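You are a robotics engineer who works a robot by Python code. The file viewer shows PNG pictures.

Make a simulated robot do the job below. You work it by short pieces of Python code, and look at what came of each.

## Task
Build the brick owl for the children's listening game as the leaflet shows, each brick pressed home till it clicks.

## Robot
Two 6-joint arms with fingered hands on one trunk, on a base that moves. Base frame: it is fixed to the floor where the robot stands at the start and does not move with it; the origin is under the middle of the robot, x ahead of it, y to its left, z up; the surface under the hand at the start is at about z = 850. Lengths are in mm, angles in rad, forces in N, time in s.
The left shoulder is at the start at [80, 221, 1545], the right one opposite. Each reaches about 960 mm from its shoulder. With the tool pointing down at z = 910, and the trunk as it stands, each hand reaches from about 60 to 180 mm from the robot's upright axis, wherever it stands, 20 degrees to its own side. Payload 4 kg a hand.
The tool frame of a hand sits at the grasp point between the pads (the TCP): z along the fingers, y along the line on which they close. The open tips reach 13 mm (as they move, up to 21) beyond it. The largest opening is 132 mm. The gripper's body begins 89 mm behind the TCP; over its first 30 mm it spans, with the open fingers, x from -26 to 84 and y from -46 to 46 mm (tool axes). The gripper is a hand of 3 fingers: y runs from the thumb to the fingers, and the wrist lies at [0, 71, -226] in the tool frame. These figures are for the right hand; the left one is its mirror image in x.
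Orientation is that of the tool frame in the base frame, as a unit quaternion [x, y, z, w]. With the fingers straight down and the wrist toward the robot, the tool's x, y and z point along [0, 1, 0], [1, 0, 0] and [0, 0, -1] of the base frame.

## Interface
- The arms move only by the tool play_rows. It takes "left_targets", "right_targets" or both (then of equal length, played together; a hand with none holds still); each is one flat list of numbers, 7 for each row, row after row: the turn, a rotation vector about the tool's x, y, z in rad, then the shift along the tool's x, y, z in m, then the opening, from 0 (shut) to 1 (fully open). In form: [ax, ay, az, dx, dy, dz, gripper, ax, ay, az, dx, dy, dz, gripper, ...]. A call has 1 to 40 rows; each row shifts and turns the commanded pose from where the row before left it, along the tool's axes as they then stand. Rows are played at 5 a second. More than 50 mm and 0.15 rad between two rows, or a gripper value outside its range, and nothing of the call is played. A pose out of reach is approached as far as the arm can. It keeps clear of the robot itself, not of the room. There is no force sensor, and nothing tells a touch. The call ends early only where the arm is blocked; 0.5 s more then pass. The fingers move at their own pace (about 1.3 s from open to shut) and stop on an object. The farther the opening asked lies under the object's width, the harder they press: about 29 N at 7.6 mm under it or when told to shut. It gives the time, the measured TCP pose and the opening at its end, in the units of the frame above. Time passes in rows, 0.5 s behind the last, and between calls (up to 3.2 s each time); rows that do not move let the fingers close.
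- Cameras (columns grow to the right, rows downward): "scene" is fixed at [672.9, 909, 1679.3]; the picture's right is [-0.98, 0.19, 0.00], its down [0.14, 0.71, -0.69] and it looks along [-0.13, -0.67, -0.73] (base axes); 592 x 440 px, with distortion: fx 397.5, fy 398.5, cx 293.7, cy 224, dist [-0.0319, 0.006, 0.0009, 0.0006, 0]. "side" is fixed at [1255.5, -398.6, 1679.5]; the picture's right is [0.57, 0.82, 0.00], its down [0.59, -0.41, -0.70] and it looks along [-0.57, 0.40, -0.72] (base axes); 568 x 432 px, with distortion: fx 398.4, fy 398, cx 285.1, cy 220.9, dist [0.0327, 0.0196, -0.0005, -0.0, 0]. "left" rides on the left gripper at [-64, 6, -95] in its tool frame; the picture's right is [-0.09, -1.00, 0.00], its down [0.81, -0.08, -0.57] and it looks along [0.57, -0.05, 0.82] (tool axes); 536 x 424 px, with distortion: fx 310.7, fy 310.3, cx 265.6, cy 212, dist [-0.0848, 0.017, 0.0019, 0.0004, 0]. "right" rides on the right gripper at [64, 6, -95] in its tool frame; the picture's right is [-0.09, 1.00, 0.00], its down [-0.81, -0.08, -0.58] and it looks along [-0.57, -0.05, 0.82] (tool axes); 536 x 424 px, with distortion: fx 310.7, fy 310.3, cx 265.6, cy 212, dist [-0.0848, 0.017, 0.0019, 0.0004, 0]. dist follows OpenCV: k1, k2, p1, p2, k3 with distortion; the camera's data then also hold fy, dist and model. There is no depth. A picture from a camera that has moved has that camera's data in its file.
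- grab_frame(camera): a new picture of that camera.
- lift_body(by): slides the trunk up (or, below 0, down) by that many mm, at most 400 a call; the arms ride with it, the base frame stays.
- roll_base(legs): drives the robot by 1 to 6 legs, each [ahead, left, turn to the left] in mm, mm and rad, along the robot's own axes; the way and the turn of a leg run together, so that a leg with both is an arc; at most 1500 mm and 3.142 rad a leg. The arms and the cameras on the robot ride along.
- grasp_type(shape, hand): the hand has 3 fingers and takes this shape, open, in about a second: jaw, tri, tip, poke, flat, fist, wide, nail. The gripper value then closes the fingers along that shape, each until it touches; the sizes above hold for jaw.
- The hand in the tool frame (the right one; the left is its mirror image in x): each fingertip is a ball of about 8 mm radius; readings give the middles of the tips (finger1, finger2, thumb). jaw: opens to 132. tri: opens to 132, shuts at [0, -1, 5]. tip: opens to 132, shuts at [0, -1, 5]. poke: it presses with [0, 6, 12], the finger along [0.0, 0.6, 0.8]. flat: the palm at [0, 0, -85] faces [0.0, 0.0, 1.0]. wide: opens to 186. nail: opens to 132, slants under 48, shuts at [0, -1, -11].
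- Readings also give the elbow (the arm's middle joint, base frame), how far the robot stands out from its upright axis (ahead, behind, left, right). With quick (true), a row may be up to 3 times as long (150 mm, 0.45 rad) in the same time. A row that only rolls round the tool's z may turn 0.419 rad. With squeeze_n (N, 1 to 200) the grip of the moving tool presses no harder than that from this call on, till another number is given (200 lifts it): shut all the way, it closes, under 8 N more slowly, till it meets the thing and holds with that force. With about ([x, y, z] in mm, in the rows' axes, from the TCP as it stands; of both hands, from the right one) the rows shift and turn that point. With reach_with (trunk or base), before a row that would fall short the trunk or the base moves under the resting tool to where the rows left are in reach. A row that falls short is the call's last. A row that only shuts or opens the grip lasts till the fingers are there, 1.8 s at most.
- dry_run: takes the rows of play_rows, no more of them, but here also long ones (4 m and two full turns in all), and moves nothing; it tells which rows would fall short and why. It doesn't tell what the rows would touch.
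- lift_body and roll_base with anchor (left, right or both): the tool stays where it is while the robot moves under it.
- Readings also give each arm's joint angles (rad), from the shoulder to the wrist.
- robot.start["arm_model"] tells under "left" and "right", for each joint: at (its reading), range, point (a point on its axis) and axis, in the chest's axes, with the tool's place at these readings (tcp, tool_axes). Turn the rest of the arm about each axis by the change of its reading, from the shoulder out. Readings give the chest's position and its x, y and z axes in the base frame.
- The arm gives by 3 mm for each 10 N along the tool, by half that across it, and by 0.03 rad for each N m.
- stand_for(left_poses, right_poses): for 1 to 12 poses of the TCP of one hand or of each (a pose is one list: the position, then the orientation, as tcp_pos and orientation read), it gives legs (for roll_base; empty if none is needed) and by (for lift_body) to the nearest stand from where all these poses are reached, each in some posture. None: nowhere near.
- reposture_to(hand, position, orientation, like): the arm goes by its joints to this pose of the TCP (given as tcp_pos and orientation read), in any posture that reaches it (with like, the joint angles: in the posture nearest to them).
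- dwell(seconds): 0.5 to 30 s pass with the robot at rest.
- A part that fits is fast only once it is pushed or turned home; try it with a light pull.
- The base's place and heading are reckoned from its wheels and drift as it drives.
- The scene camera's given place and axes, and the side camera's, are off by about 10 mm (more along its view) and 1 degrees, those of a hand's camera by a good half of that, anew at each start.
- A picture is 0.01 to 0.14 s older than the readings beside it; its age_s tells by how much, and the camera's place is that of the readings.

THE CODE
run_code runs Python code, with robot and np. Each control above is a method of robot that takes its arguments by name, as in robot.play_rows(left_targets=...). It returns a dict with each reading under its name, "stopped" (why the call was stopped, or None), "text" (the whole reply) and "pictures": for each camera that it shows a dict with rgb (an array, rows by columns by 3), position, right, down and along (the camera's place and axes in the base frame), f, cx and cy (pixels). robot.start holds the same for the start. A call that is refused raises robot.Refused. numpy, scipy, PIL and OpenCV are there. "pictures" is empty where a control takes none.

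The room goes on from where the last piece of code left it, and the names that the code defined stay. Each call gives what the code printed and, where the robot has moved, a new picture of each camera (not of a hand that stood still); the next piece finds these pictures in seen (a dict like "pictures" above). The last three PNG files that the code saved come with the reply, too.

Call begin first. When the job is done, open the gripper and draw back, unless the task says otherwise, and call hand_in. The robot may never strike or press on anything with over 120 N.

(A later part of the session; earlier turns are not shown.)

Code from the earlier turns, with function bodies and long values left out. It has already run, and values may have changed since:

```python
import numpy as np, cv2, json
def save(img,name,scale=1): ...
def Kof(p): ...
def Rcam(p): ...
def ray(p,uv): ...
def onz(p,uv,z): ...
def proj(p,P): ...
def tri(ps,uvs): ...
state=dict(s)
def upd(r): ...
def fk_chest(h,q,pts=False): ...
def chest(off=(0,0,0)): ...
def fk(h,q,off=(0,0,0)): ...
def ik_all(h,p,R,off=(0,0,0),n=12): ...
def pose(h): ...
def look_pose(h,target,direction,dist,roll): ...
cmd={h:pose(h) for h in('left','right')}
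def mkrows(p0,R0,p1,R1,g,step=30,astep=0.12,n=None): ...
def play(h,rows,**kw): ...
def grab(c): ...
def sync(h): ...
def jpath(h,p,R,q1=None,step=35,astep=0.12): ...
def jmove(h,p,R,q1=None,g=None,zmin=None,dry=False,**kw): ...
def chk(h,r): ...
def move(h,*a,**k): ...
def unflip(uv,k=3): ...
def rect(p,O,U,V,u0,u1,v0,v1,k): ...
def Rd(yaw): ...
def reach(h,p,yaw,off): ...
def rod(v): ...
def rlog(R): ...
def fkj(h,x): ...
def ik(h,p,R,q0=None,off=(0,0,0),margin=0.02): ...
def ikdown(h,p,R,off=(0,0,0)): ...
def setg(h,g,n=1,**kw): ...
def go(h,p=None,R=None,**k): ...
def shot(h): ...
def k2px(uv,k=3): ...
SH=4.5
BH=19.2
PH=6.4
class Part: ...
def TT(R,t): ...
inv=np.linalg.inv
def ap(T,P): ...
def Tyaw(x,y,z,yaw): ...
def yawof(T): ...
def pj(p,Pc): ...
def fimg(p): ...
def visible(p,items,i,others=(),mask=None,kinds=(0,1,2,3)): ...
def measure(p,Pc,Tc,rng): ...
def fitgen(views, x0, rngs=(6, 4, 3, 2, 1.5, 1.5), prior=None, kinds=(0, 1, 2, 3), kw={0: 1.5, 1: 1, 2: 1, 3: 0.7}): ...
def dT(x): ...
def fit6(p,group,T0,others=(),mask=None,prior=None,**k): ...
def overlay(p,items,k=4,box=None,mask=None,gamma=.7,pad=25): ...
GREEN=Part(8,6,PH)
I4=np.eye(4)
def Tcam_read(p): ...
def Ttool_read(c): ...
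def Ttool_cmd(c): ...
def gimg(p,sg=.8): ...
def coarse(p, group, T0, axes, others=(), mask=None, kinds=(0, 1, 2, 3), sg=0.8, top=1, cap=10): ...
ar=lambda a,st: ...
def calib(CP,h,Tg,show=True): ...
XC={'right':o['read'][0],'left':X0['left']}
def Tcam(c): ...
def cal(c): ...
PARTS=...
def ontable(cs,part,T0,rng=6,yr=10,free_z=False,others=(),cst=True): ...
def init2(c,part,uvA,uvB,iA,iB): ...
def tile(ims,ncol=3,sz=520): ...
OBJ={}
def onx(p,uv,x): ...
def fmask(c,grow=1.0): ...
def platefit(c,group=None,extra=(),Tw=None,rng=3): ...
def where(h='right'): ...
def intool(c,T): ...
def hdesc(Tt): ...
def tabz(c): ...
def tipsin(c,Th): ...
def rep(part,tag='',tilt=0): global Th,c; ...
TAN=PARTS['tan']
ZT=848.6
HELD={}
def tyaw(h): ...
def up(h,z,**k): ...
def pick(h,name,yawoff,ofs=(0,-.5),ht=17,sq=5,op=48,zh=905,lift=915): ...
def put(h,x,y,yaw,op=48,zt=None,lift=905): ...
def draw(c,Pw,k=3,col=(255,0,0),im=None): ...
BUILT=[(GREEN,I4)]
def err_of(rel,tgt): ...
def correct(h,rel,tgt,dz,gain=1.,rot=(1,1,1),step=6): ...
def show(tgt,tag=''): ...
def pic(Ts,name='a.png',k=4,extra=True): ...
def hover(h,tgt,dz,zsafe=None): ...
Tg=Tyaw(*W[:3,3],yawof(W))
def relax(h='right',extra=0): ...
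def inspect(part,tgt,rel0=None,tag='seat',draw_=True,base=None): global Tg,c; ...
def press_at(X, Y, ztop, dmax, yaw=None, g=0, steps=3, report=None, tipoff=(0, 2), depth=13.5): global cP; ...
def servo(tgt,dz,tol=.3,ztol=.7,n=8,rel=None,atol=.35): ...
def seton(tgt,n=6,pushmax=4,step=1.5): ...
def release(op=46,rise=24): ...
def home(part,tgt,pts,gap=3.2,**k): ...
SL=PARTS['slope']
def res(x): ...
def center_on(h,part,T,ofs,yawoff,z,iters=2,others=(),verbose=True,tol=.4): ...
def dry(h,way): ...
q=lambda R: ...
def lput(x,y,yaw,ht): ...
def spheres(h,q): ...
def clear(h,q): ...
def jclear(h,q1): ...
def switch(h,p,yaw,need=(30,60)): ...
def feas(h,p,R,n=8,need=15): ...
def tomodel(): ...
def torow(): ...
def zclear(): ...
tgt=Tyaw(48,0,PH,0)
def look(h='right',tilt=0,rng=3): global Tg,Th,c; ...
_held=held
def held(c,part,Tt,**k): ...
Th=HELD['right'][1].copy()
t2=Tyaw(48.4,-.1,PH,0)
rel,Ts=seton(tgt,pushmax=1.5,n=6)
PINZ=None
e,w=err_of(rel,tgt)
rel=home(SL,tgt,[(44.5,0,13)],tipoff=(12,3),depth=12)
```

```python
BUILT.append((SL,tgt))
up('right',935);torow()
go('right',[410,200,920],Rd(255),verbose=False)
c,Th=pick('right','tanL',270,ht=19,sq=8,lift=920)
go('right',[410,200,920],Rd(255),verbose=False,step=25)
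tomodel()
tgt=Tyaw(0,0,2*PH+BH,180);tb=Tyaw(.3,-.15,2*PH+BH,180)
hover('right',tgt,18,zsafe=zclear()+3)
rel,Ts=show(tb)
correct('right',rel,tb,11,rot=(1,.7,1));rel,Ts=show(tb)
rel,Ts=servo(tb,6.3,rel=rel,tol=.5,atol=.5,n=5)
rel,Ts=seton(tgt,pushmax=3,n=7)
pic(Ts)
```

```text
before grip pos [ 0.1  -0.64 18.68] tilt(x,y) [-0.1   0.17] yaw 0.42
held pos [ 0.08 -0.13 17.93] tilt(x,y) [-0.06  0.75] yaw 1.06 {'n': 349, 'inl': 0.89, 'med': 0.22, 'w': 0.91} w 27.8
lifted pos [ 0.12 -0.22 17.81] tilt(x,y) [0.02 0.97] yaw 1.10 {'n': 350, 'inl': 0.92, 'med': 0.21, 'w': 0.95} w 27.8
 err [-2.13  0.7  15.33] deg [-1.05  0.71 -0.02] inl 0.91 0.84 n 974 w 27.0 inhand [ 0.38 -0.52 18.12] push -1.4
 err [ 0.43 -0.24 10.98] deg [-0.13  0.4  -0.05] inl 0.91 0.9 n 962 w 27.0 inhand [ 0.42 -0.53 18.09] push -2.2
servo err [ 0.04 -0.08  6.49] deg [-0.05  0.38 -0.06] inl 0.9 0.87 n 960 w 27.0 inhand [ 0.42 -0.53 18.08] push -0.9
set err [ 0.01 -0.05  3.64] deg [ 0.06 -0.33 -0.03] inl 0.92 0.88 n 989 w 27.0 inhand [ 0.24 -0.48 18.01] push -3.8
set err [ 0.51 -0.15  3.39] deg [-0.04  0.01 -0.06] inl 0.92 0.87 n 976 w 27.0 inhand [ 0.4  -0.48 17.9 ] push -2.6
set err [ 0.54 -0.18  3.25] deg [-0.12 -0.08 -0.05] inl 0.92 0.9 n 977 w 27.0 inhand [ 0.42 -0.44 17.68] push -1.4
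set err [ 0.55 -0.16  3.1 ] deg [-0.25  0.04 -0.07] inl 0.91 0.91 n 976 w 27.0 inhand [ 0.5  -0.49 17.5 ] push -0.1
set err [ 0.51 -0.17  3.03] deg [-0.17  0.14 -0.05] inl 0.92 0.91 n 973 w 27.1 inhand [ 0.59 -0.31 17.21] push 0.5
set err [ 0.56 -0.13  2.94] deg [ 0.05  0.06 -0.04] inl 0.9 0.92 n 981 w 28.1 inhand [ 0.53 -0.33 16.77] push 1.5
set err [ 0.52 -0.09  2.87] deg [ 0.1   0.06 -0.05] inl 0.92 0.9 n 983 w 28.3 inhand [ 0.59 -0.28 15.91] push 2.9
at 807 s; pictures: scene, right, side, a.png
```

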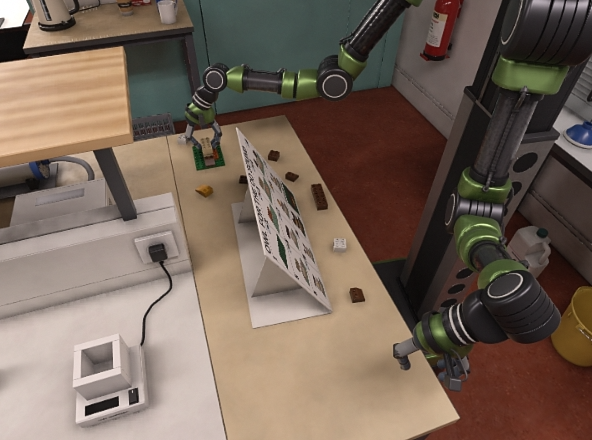

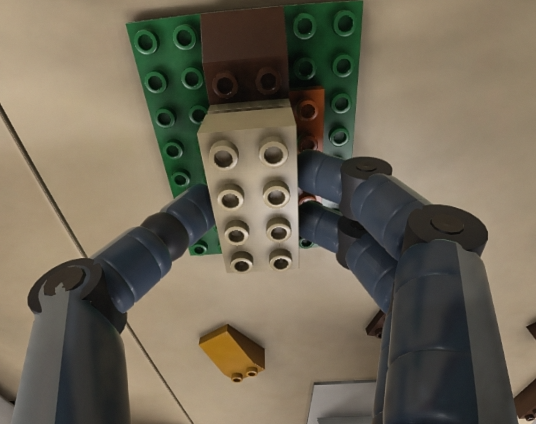

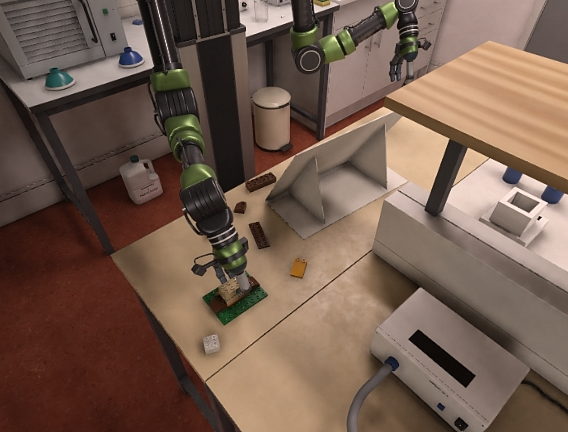

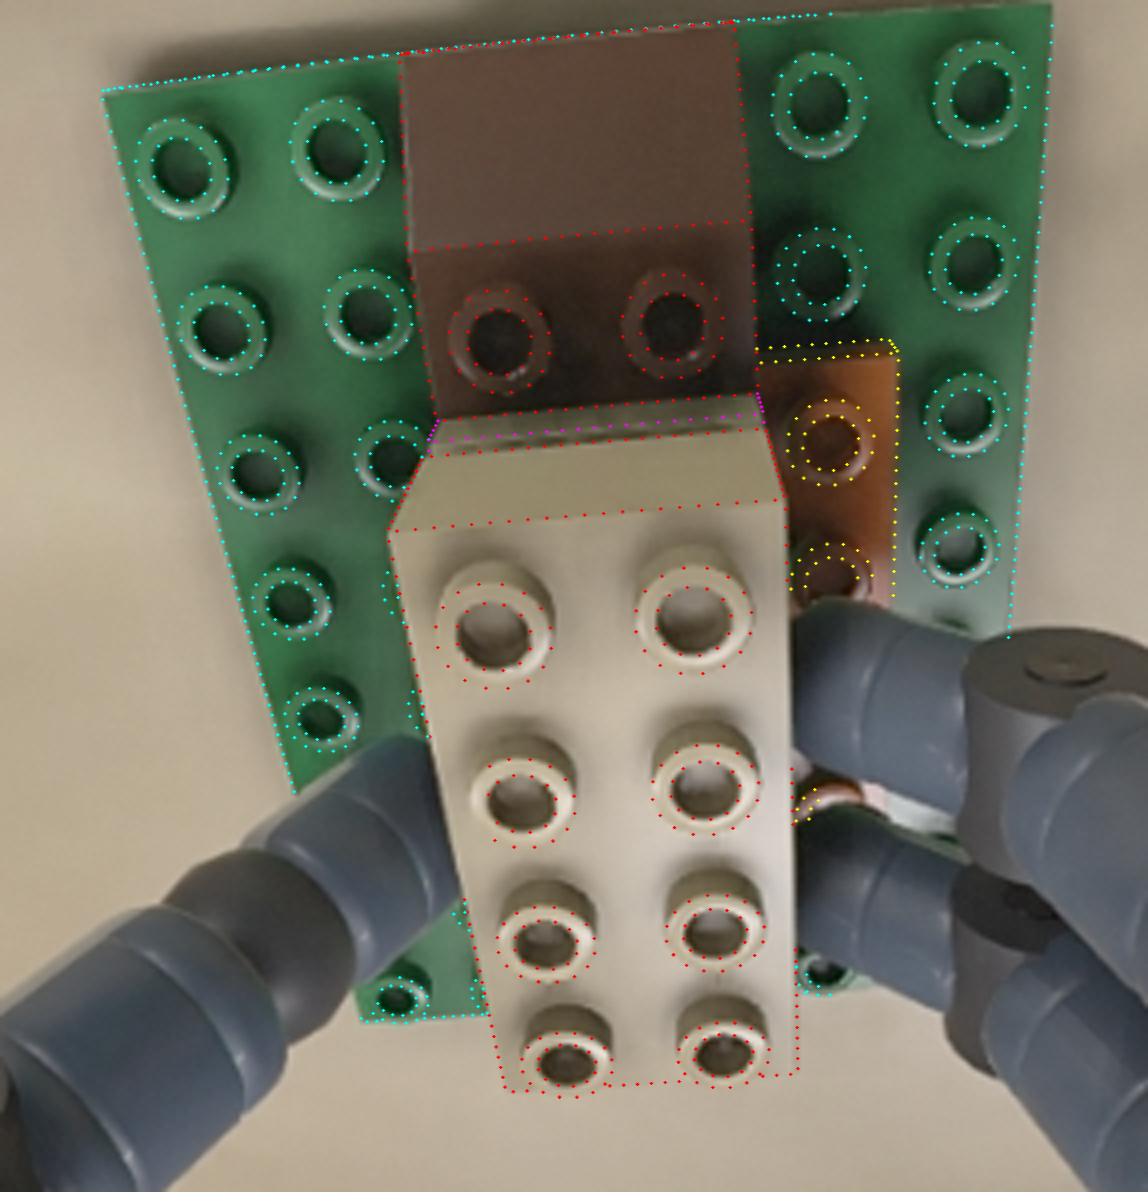

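```python
def rebias(h='right',n=5):
    E=[];p=cmd[h][0].copy()
    for i in range(n):
        move(h,p+[0,0,2*((i+1)%2)],verbose=False,hold=1);E.append(np.array(state[h+'_tcp_pos'])-cmd[h][0])
    b=np.mean(E,0);cmd[h]=(cmd[h][0]+b,cmd[h][1]);print('bias',b)
cmd['right']=(cmd['right'][0]-[0,0,2],cmd['right'][1])
release(rise=28);rebias()
rel=home(TAN,tgt,[(0,0,19)],tipoff=(0,1))
```

```text
bias [-0.11 -0.54 -1.14]
   push 4.4 tcp z 920.4 [[12.4, 3.2, 3.4], [-11.2, 4.0, 4.5], [0.2, -1.8, 1.5]]
   push 8.6 tcp z 919.6 [[12.4, 3.2, 3.4], [-11.2, 4.0, 4.5], [-0.2, -1.0, 1.6]]
   push 13.1 tcp z 919.1 [[12.4, 3.2, 3.4], [-11.2, 4.0, 4.5], [0.0, -1.0, 1.0]]
   push 16.5 tcp z 917.5 [[12.4, 3.2, 3.4], [-11.2, 4.0, 4.5], [0.0, -1.0, 1.0]]
   push 18.5 tcp z 917.0 [[11.7, 4.9, 4.2], [-11.9, 4.5, 5.1], [0.9, -0.2, 0.9]]
?? base fit [ 736.51 -194.55  847.66] {'n': 1405, 'inl': 0.73, 'med': 0.36, 'w': 0.79}
seat err [-3.85 -0.86  7.74] deg [-0.97  3.48 -0.66] corner gaps [5.53 9.4  6.08 9.95] inl 0.79 0.73 base z 847.7
at 828 s; pictures: scene, right, side, a.png
```

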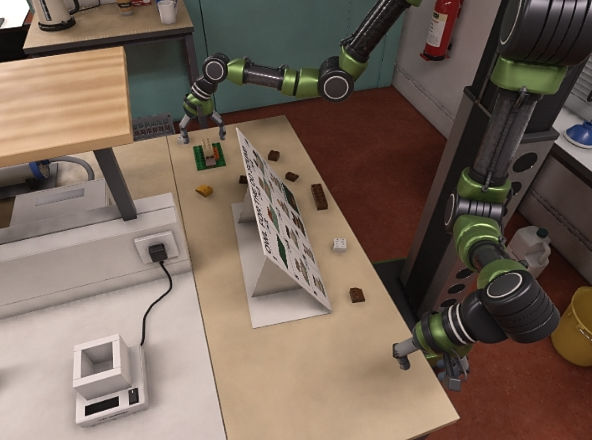

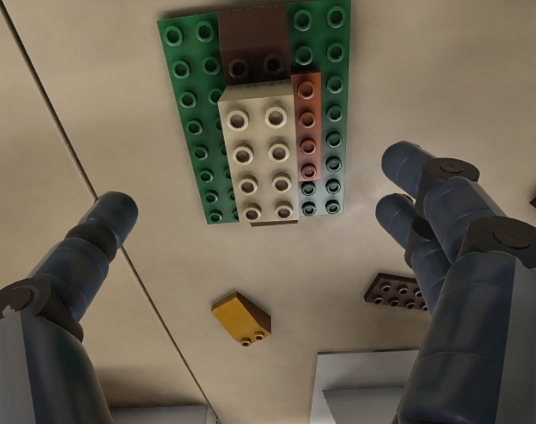

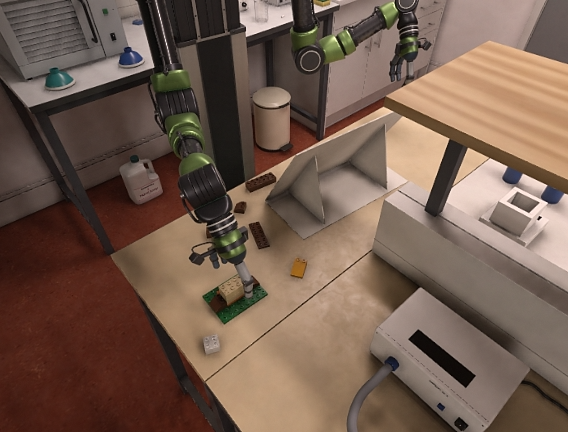

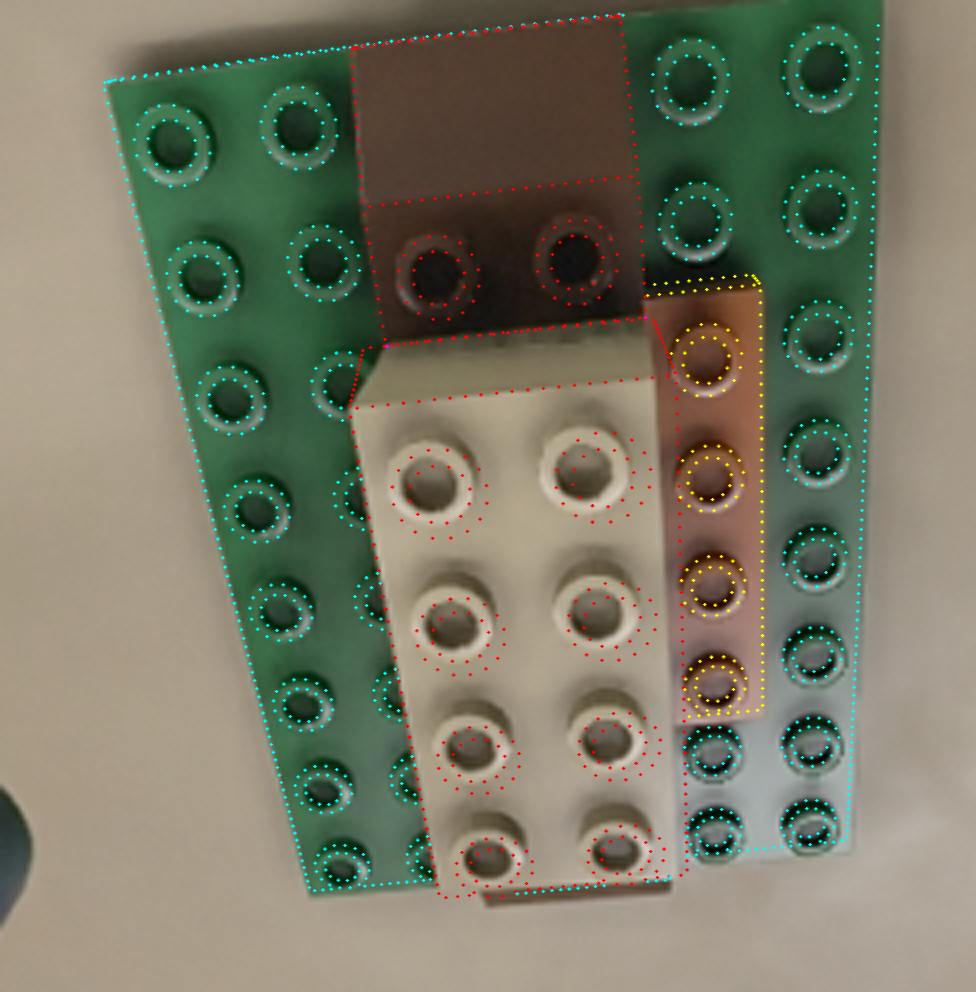

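```python
def platefit(c,group=None,extra=(),Tw=None,rng=3):
    group=group or [(GREEN,I4)];m=fmask(c);Tw=Tg if Tw is None else Tw;best=None
    for ax in({0:ar(rng,.5),1:ar(rng,.5),2:ar(2,1)},{0:ar(7,.5),1:ar(7,.5),2:ar(2,1),5:ar(3,1)}):
        T0,s0=coarse(c,group,inv(Tcam(c))@Tw,ax,mask=m,others=extra)
        for rn in((2.5,2,1.5,1.5,1.2),(1.5,1.2,1.2,1.2)):
            T,i=fit6(c,group,T0,rngs=rn,mask=m,others=extra)
            if best is None or i['inl']*i['w']>best[1]['inl']*best[1]['w']:best=(T,i)
            if best[1]['inl']>.85 and best[1]['w']>.8:return best
    return best
print(Tg[:3,3],yawof(Tg))
rel=inspect(TAN,tgt);print(Tg[:3,3],yawof(Tg))
```

```text
[ 740.59 -196.49  848.6 ] 95.17036975756898
seat err [ 0.48 -0.22  0.18] deg [ 2.37 -0.31 -0.12] corner gaps [ 1.    0.66 -0.31 -0.65] inl 0.93 0.88 base z 849.4
[ 736.17 -194.42  848.6 ] 95.14162296854502
at 828 s; pictures: a.png
```

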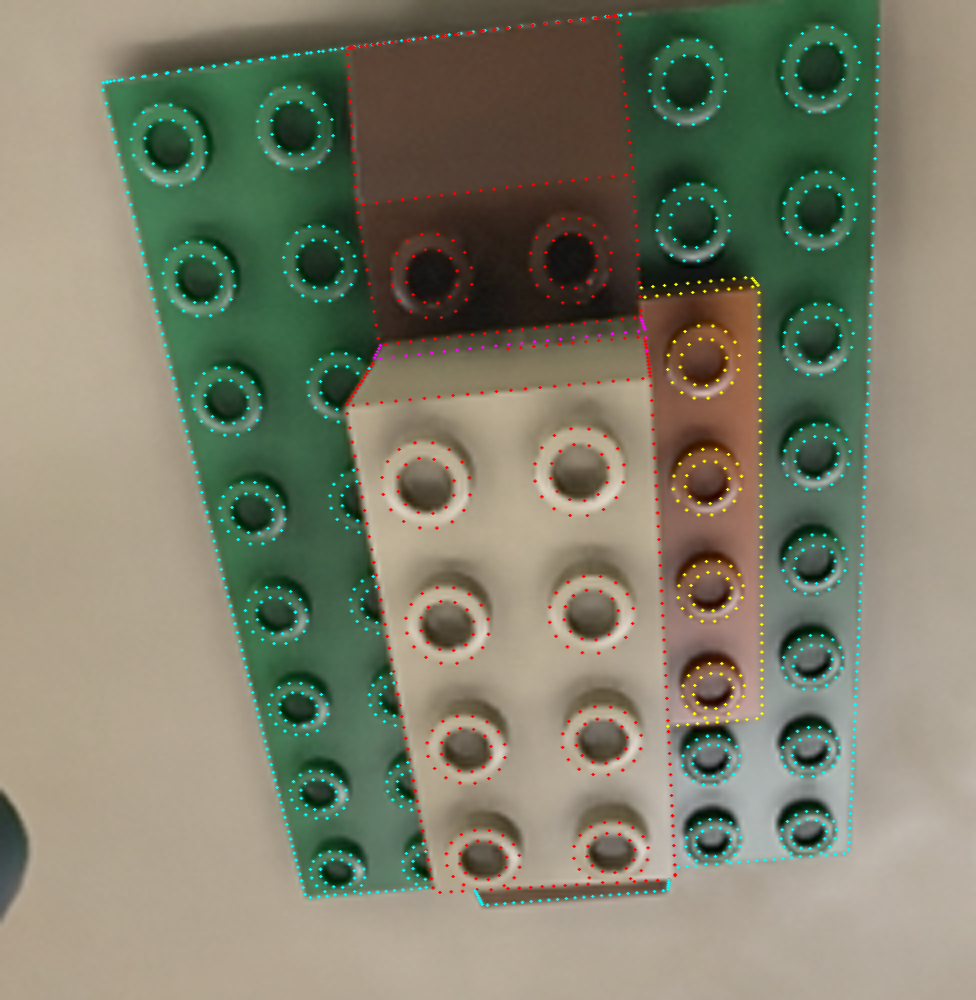

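```python
rel=home(TAN,tgt,[(0,5,18)],gap=.6,tipoff=(0,2))
print(Tg[:3,3],yawof(Tg));save(cP['rgb'],'b.png',2)
```

```text
push 4.7 tcp z 918.1 [[12.1, 2.9, 4.4], [-11.9, 2.8, 4.5], [-0.7, -2.8, 3.0]]
   push 8.9 tcp z 917.3 [[11.8, 2.4, 3.4], [-11.5, 3.4, 3.0], [-0.1, -1.5, 2.6]]
   push 12.0 tcp z 915.4 [[11.7, 3.5, 2.8], [-11.5, 3.4, 3.0], [0.3, -1.8, 2.7]]
   push 16.5 tcp z 914.9 [[11.9, 1.9, 2.6], [-11.5, 3.4, 3.0], [-0.1, -0.6, 1.8]]
   push 17.8 tcp z 914.7 [[11.9, 1.9, 2.6], [-11.5, 3.4, 3.0], [-0.1, -1.0, 1.0]]
seat err [ 0.65 -0.21 -0.65] deg [-0.35 -0.27 -0.16] corner gaps [-0.6 -0.9 -0.4 -0.7] inl 0.92 0.88 base z 850.2
[ 735.64 -194.14  848.6 ] 95.15765159901781
at 843 s; pictures: scene, right, side, a.png, b.png
```

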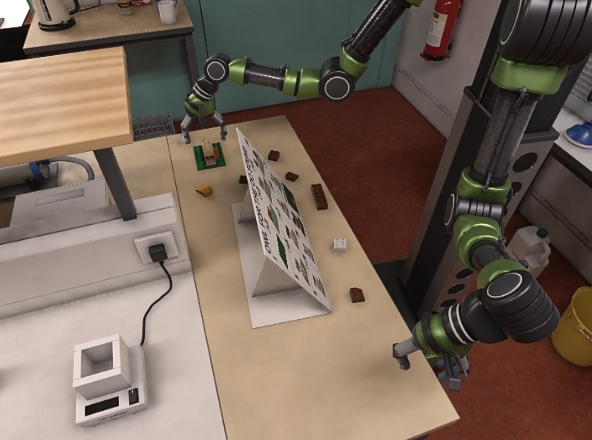

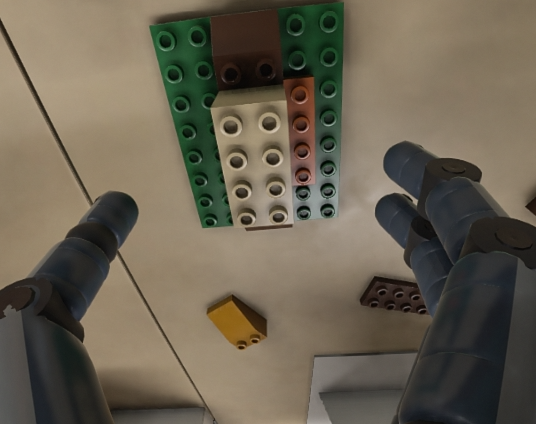

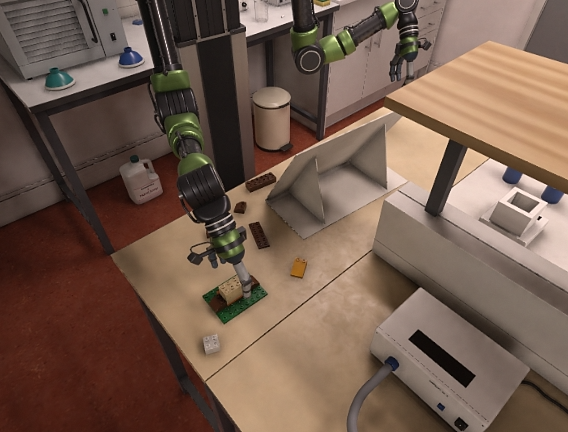

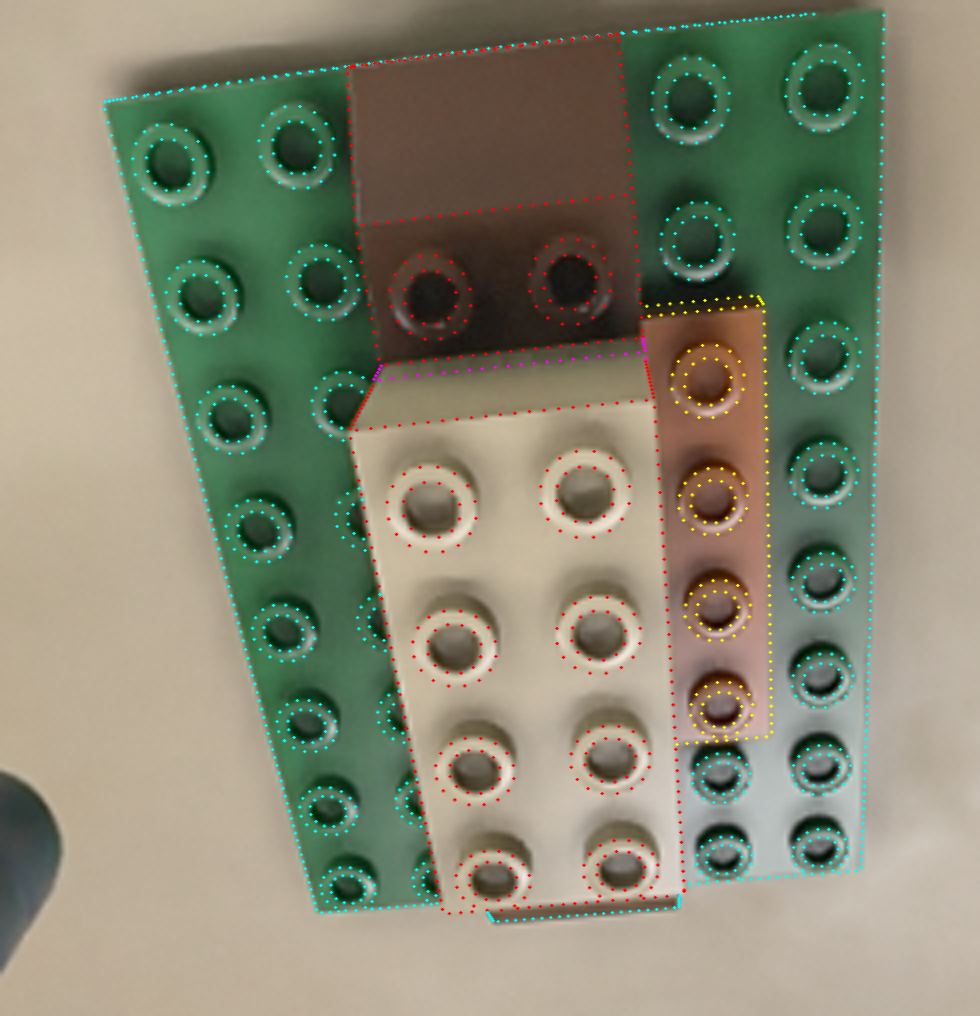

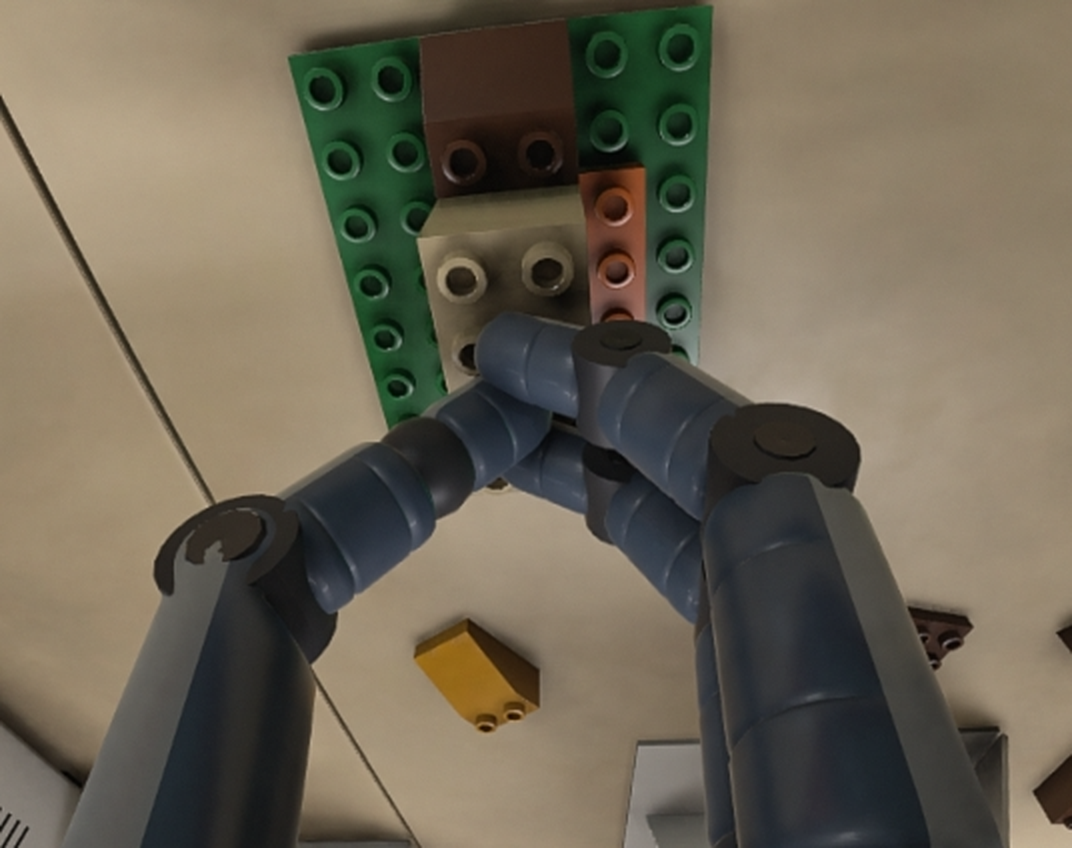

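```python
BUILT.append((TAN,tgt))
up('right',960)
SW=np.array([520,-230,975.])
go('right',SW,Rd(215),g=60/132,verbose=False)
switch('right',SW,105)
def view(target,az,el,dist,h='right'):
    # camera looks at target from azimuth az (deg, where the camera stands), elevation el; tool stays finger-down-ish
    d=-np.array([np.cos(np.radians(az))*np.cos(np.radians(el)),np.sin(np.radians(az))*np.cos(np.radians(el)),np.sin(np.radians(el))])
    R=Rd(az-90)@rod([0,-np.radians(55-el),0])
    return np.array(target)-d*dist-R@XC[h][:3,3],R
ctr=ap(Tg,[[0,16,25]])[0]
for el in(15,20,25,30):
    p,R=view(ctr,yawof(Tg)+90,el,175);q1,e=ik('right',p,R);print(el,p,R[:,2],round(e,2),q1,clear('right',q1))
```

```text
switch [ 0.28 -0.01  0.    2.02 -0.58 -1.6  -2.25] clear [193.52  99.4 ]
right at [ 519.1 -227.6  977. ] err [-0.9  2.4  2. ] rot err [0.0, 0.0, -0.0032] t 854.3
15 [ 665.93 -210.04  886.13] [ 0.64  0.06 -0.77] 0.0 [ 0.25 -0.03  0.    1.62 -0.64 -0.84 -1.4 ] (np.float64(151.44774843415007), np.float64(11.699636589564989))
20 [ 667.22 -209.92  890.86] [ 0.57  0.05 -0.82] 0.0 [ 0.23  0.01  0.    1.62 -0.61 -0.96 -1.48] (np.float64(147.99732483771785), np.float64(16.16829295806849))
25 [ 668.93 -209.77  895.47] [ 0.5   0.04 -0.87] 0.0 [ 0.22  0.06  0.    1.62 -0.6  -1.06 -1.55] (np.float64(143.88629802956055), np.float64(20.536445450458814))
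30 [ 671.02 -209.58  899.9 ] [ 0.42  0.04 -0.91] 0.0 [ 0.2   0.11  0.    1.59 -0.6  -1.16 -1.61] (np.float64(139.33895160343263), np.float64(24.77123309771332))
at 854 s; pictures: scene, right, side
```

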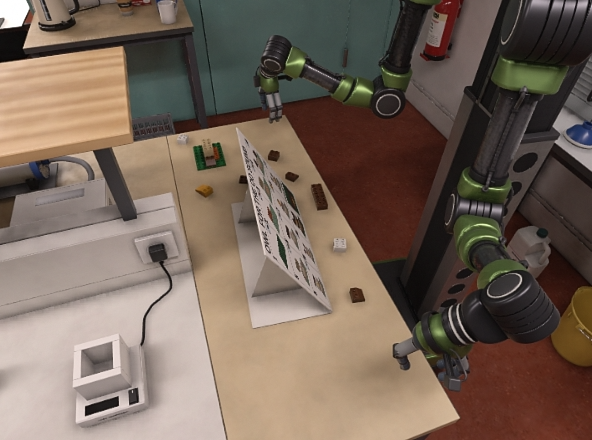

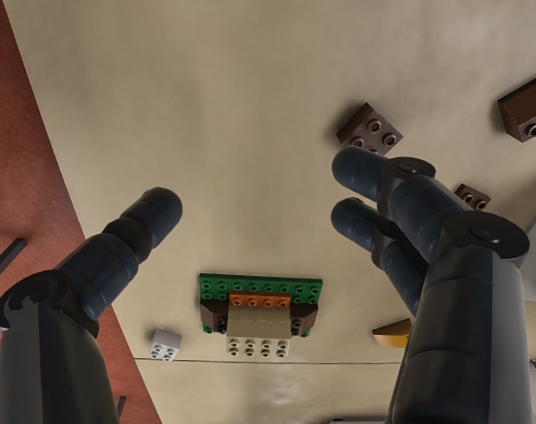

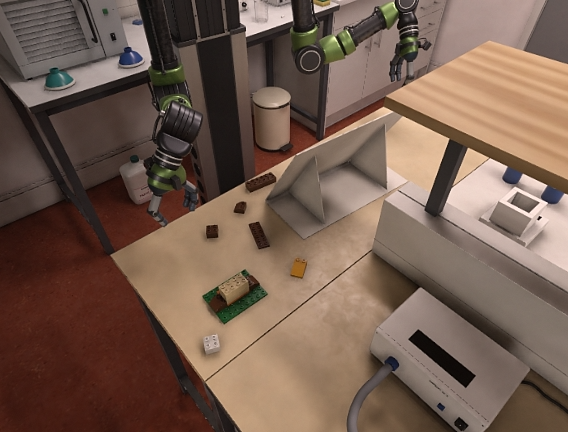

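```python
p,R=view(ctr,yawof(Tg)+90,18,160)
go('right',p+[-20,0,30],R,g=1,verbose=False);go('right',p,R,hold=3)
def avgshot(n=4):
    cs=[shot('right') for i in range(n)];c=dict(cs[0]);c['rgb']=np.mean([x['rgb'] for x in cs],0).round().astype(np.uint8);return c
def zoom(c,k=5,gamma=.65,flip=True,pad=12):
    Ts,i2=platefit(c,BUILT);uv=np.vstack([pj(c,ap(Ts@b,np.vstack([a.V,a.V+[0,0,5]]))) for a,b in BUILT]);H,W=c['rgb'].shape[:2]
    x0,y0=np.maximum(uv.min(0)-pad,0).astype(int);x1,y1=np.minimum(uv.max(0)+pad,[W,H]).astype(int)
    im=(255*(c['rgb'][y0:y1,x0:x1]/255.)**gamma).astype(np.uint8)
    im=cv2.resize(im,None,fx=k,fy=k,interpolation=cv2.INTER_CUBIC)
    return np.ascontiguousarray(im[::-1,::-1]) if flip else im,Ts,i2
c=avgshot();im,Ts,i2=zoom(c);print(i2);save(im,'a.png')
```

```text
right at [ 680.3 -210.1  885.1] err [-0.56 -1.41  0.75] rot err [-0.0059, 0.002, -0.0034] w 131.7 t 857.4
{'n': 1473, 'inl': 0.76, 'med': 0.38, 'w': 0.98}
at 857 s; pictures: scene, right, side, a.png
```

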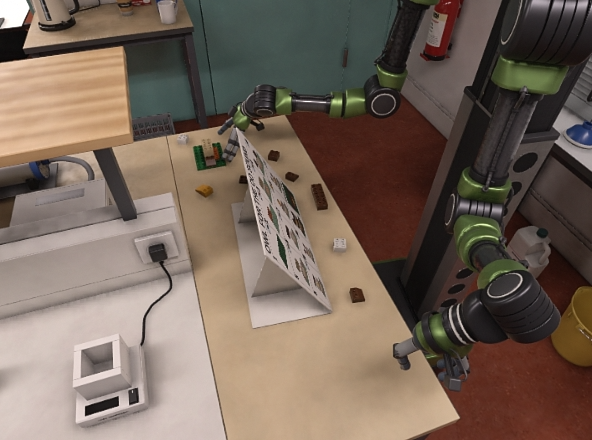

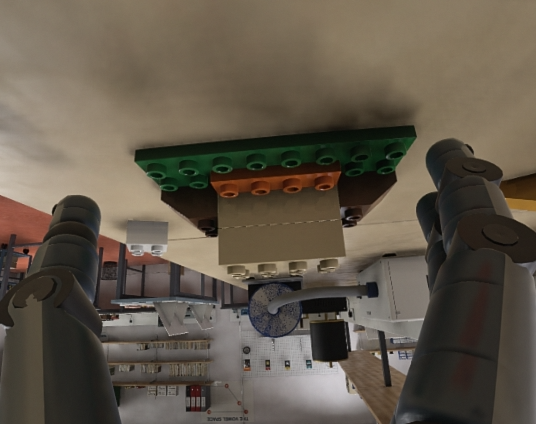

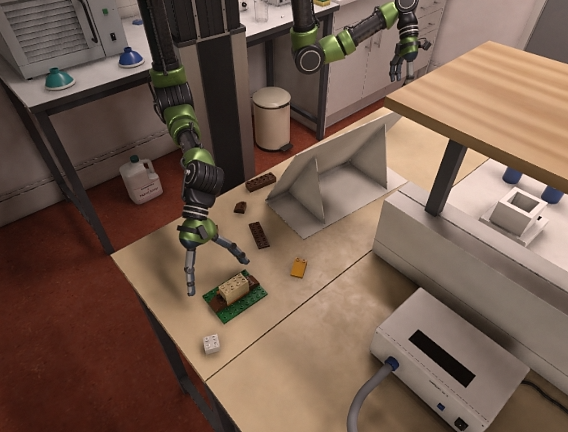

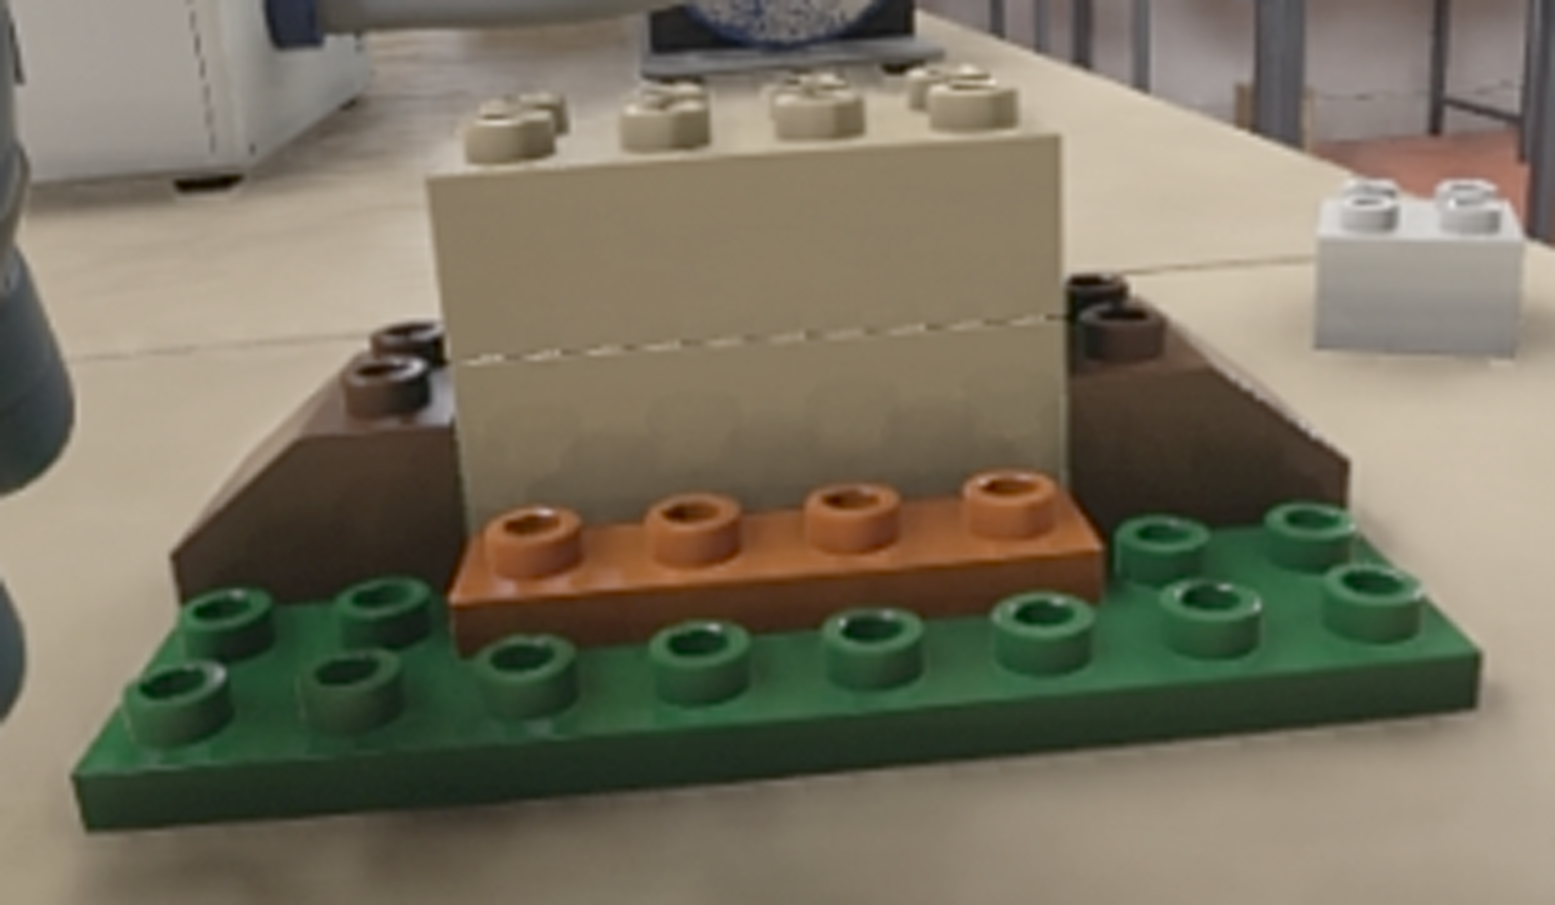

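```python
def heights(c,names=None):
    Ts,i2=platefit(c,BUILT);m=fmask(c);n=len(BUILT)
    def fn(x):
        T=Ts@dT(x[:6]);return [(a,T@(b if k==0 else TT(np.eye(3),[0,0,x[4+2*k]])@b@dT([0,0,0,0,x[5+2*k],0]))) for k,(a,b) in enumerate(BUILT)]
    x,info=fitgen([(c,fn,(),m)],np.zeros(4+2*n),rngs=(2,1.5,1.2,1.2),kinds=(0,1),kw={0:1,1:.5})
    print('dz',x[6::2],'tilt',x[7::2],info)
heights(c)
go('right',[600,-200,950],Rd(105),g=48/132,verbose=False)
go('right',[450,-20,925],Rd(150),verbose=False)
B6=PARTS['b6'];OBJ['b6'][1][2,3]=ZT
c,Th=pick('right','b6',270,ht=18,sq=10,lift=920)
go('right',[450,-60,950],Rd(150),verbose=False);go('right',SW,Rd(110),verbose=False)
rep(B6,'before turn')
switch('right',SW,205,need=(30,60))
rep(B6,'after turn',tilt=2);HELD['right']=('b6',Th)
```

```text
dz [0.3  0.23 0.62 0.69 0.47] tilt [ 0.02  0.06  0.36 -0.79 -0.16] {'n': 976, 'inl': 0.85, 'med': 0.28, 'w': 0.67}
before grip pos [-0.15 -0.09 17.92] tilt(x,y) [ 0.28 -0.02] yaw 0.02
held pos [-0.45  0.4  17.18] tilt(x,y) [1.22 0.95] yaw 0.28 {'n': 506, 'inl': 0.93, 'med': 0.2, 'w': 1.01} w 27.7
lifted pos [-0.47  0.33 17.2 ] tilt(x,y) [1.23 1.13] yaw 0.27 {'n': 506, 'inl': 0.92, 'med': 0.21, 'w': 1.07} w 27.7
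before turn pos [-0.6   0.33 17.21] tilt(x,y) [1.38 1.16] yaw 0.32 0.93 w 27.6 cmd z 975.0 977.7 [[12.4, -22.2, 13.1], [-12.0, -22.5, 12.5], [0.5, 22.6, 12.3]]
switch [ 0.58 -0.01  0.    2.02  0.58 -1.59  2.26] clear [188.79  98.95]
right at [ 518.5 -228.6  976.7] err [-1.5  1.4  1.7] rot err [-0.0038, -0.0023, -0.0044] t 884.3
after turn pos [-0.43  0.38 17.13] tilt(x,y) [0.75 0.7 ] yaw 0.17 0.9 w 28.0 cmd z 975.0 976.7 [[11.7, -20.9, 12.7], [-11.9, -21.4, 12.6], [0.5, 22.5, 12.4]]
at 884 s; pictures: scene, right, side
```

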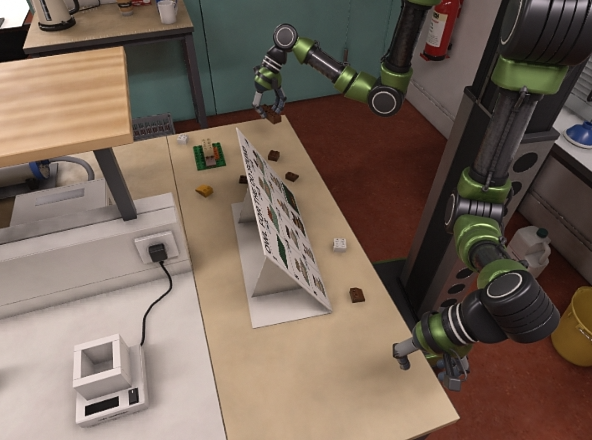

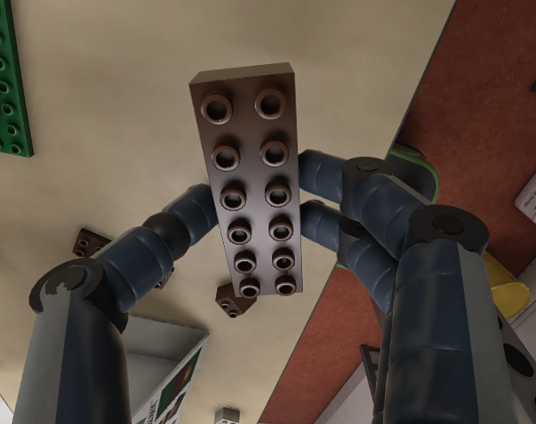

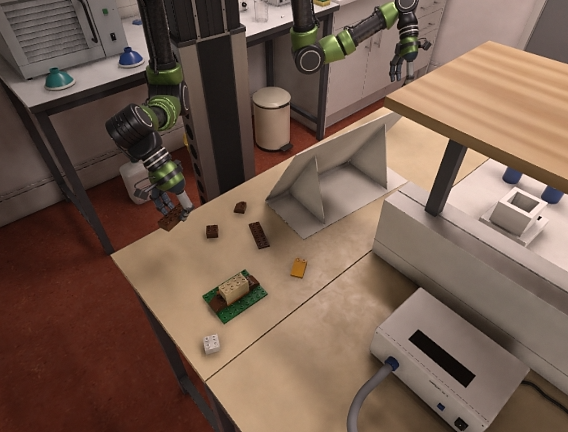

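```python
go('right',[560,-270,925],Rd(195),verbose=False)
put('right',560,-270,195,lift=930)
p,R=view(ap(Tg,[[-64,0,14]])[0],yawof(Tg)+180,20,150);print(p,R[:,2],ik('right',p,R))
go('right',p+[0,-10,50],R,g=.8,verbose=False);go('right',p,R,hold=3)
c=avgshot();im,Ts,i2=zoom(c,k=5);print(i2);save(im,'a.png');heights(c)
```

```text
put b6 [ 561.21 -268.91  849.52] -75.6 {'n': 546, 'inl': 0.83, 'med': 0.3, 'w': 1.05}
[ 753.63 -286.97  871.31] [-0.05  0.57 -0.82] (array([ 0.59,  0.98,  0.  ,  0.05,  1.01, -0.99,  2.16]), np.float64(52.30550020310925))
no ik 1.0 [ 0.6   0.8   0.    0.55  0.89 -1.2   2.43]
Traceback (most recent call last):
  File "code90", line 5, in <module>
    go('right',p+[0,-10,50],R,g=.8,verbose=False);go('right',p,R,hold=3)
    ~~^^^^^^^^^^^^^^^^^^^^^^^^^^^^^^^^^^^^^^^^^^^
  File "code16", line 12, in go
    assert feas(h,p,R),'straight path infeasible'
           ~~~~^^^^^^^
AssertionError: straight path infeasible
at 892 s; pictures: scene, right, side
```

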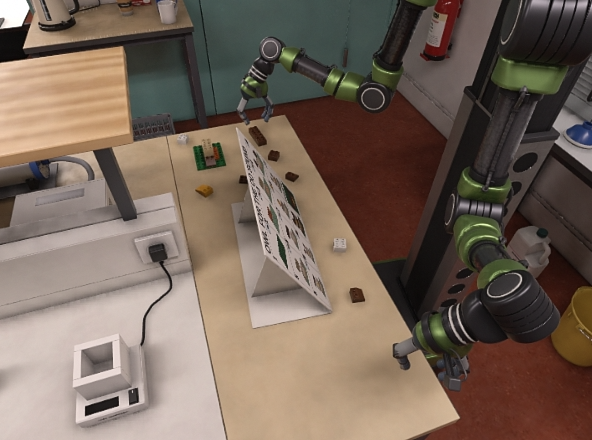

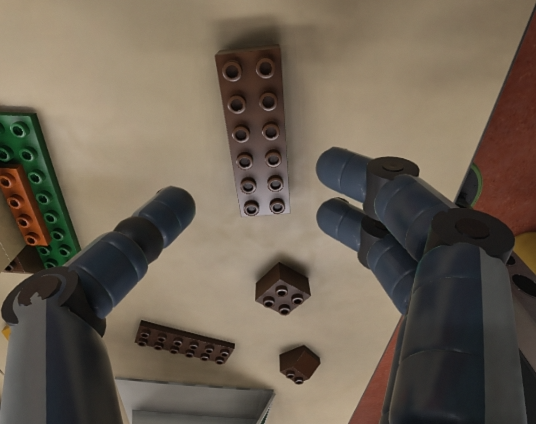

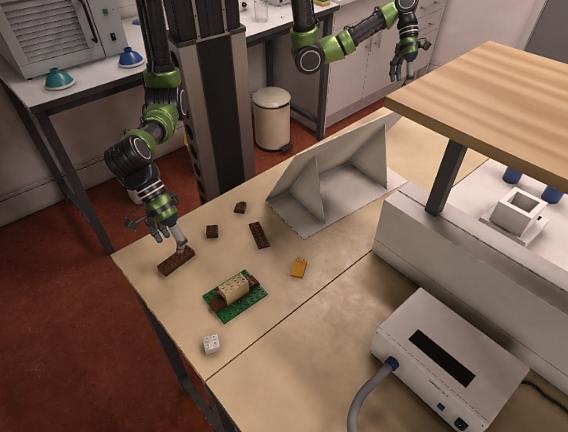

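```python
up('right',950)
for k,(X,to) in((3,(-45.5,-12)),(4,(45.5,12))):
    part,tw=BUILT[k]
    go('right',ap(Tg,[[X*1.25,0,0]])[0]*[1,1,0]+[0,0,950],Rd(yawof(Tg)+90),g=100/132,verbose=False)
    up('right',925,hold=2);pv=cmd['right'][0].copy()
    oth=BUILT[:k]+BUILT[k+1:]
    inspect(part,tw,base=oth,tag='before',draw_=False)
    press_at(X,0,tw[2,3]+BH+SH,15,tipoff=(to,3.5),depth=12)
    up('right',925);go('right',pv,g=100/132,verbose=False,hold=4)
    inspect(part,tw,base=oth,tag='after',draw_=False)
    up('right',950)
```

```text
before err [ 1.08 -0.03 -0.01] deg [-0.52 -3.32 -0.04] corner gaps [ 0.77 -1.07  1.06 -0.78] inl 0.83 0.83 base z 847.5
   push 4.9 tcp z 890.6 [[12.1, 5.1, 5.1], [-12.4, 3.2, 4.7], [-0.5, -3.0, 3.4]]
   push 8.7 tcp z 889.4 [[12.1, 5.1, 5.1], [-11.1, 2.8, 3.8], [-0.5, -3.0, 3.4]]
   push 13.2 tcp z 888.9 [[11.8, 4.0, 4.2], [-11.4, 4.0, 3.4], [0.5, -1.5, 3.7]]
   push 14.3 tcp z 888.2 [[11.8, 4.0, 4.2], [-11.4, 4.0, 3.4], [0.5, -1.5, 3.7]]
after err [ 0.7  -0.02 -0.05] deg [-0.23 -1.58  0.2 ] corner gaps [ 0.33 -0.55  0.46 -0.42] inl 0.92 0.85 base z 847.6
before err [ 0.6  -0.05 -0.62] deg [ 0.02 -0.51  0.  ] corner gaps [-0.77 -0.49 -0.76 -0.48] inl 0.93 0.96 base z 849.5
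   push 3.8 tcp z 889.5 [[11.5, 3.6, 4.2], [-11.3, 4.6, 5.4], [0.1, -2.4, 3.0]]
   push 6.3 tcp z 887.0 [[12.4, 4.6, 2.7], [-11.3, 4.6, 5.4], [-0.1, -1.3, 4.4]]
   push 11.2 tcp z 886.9 [[12.3, 4.2, 1.9], [-11.3, 4.6, 5.4], [-0.1, -1.3, 4.4]]
   push 13.4 tcp z 885.3 [[12.2, 2.8, 2.0], [-11.3, 4.6, 5.4], [-0.1, -1.3, 4.4]]
   push 14.9 tcp z 885.2 [[12.2, 2.8, 2.0], [-11.3, 4.6, 5.4], [-0.1, -1.3, 4.4]]
after err [ 1.29 -0.33 -2.3 ] deg [-0.48 -0.58 -0.02] corner gaps [-2.33 -2.01 -2.6  -2.28] inl 0.88 0.94 base z 849.2
at 934 s; pictures: scene, right, side
```

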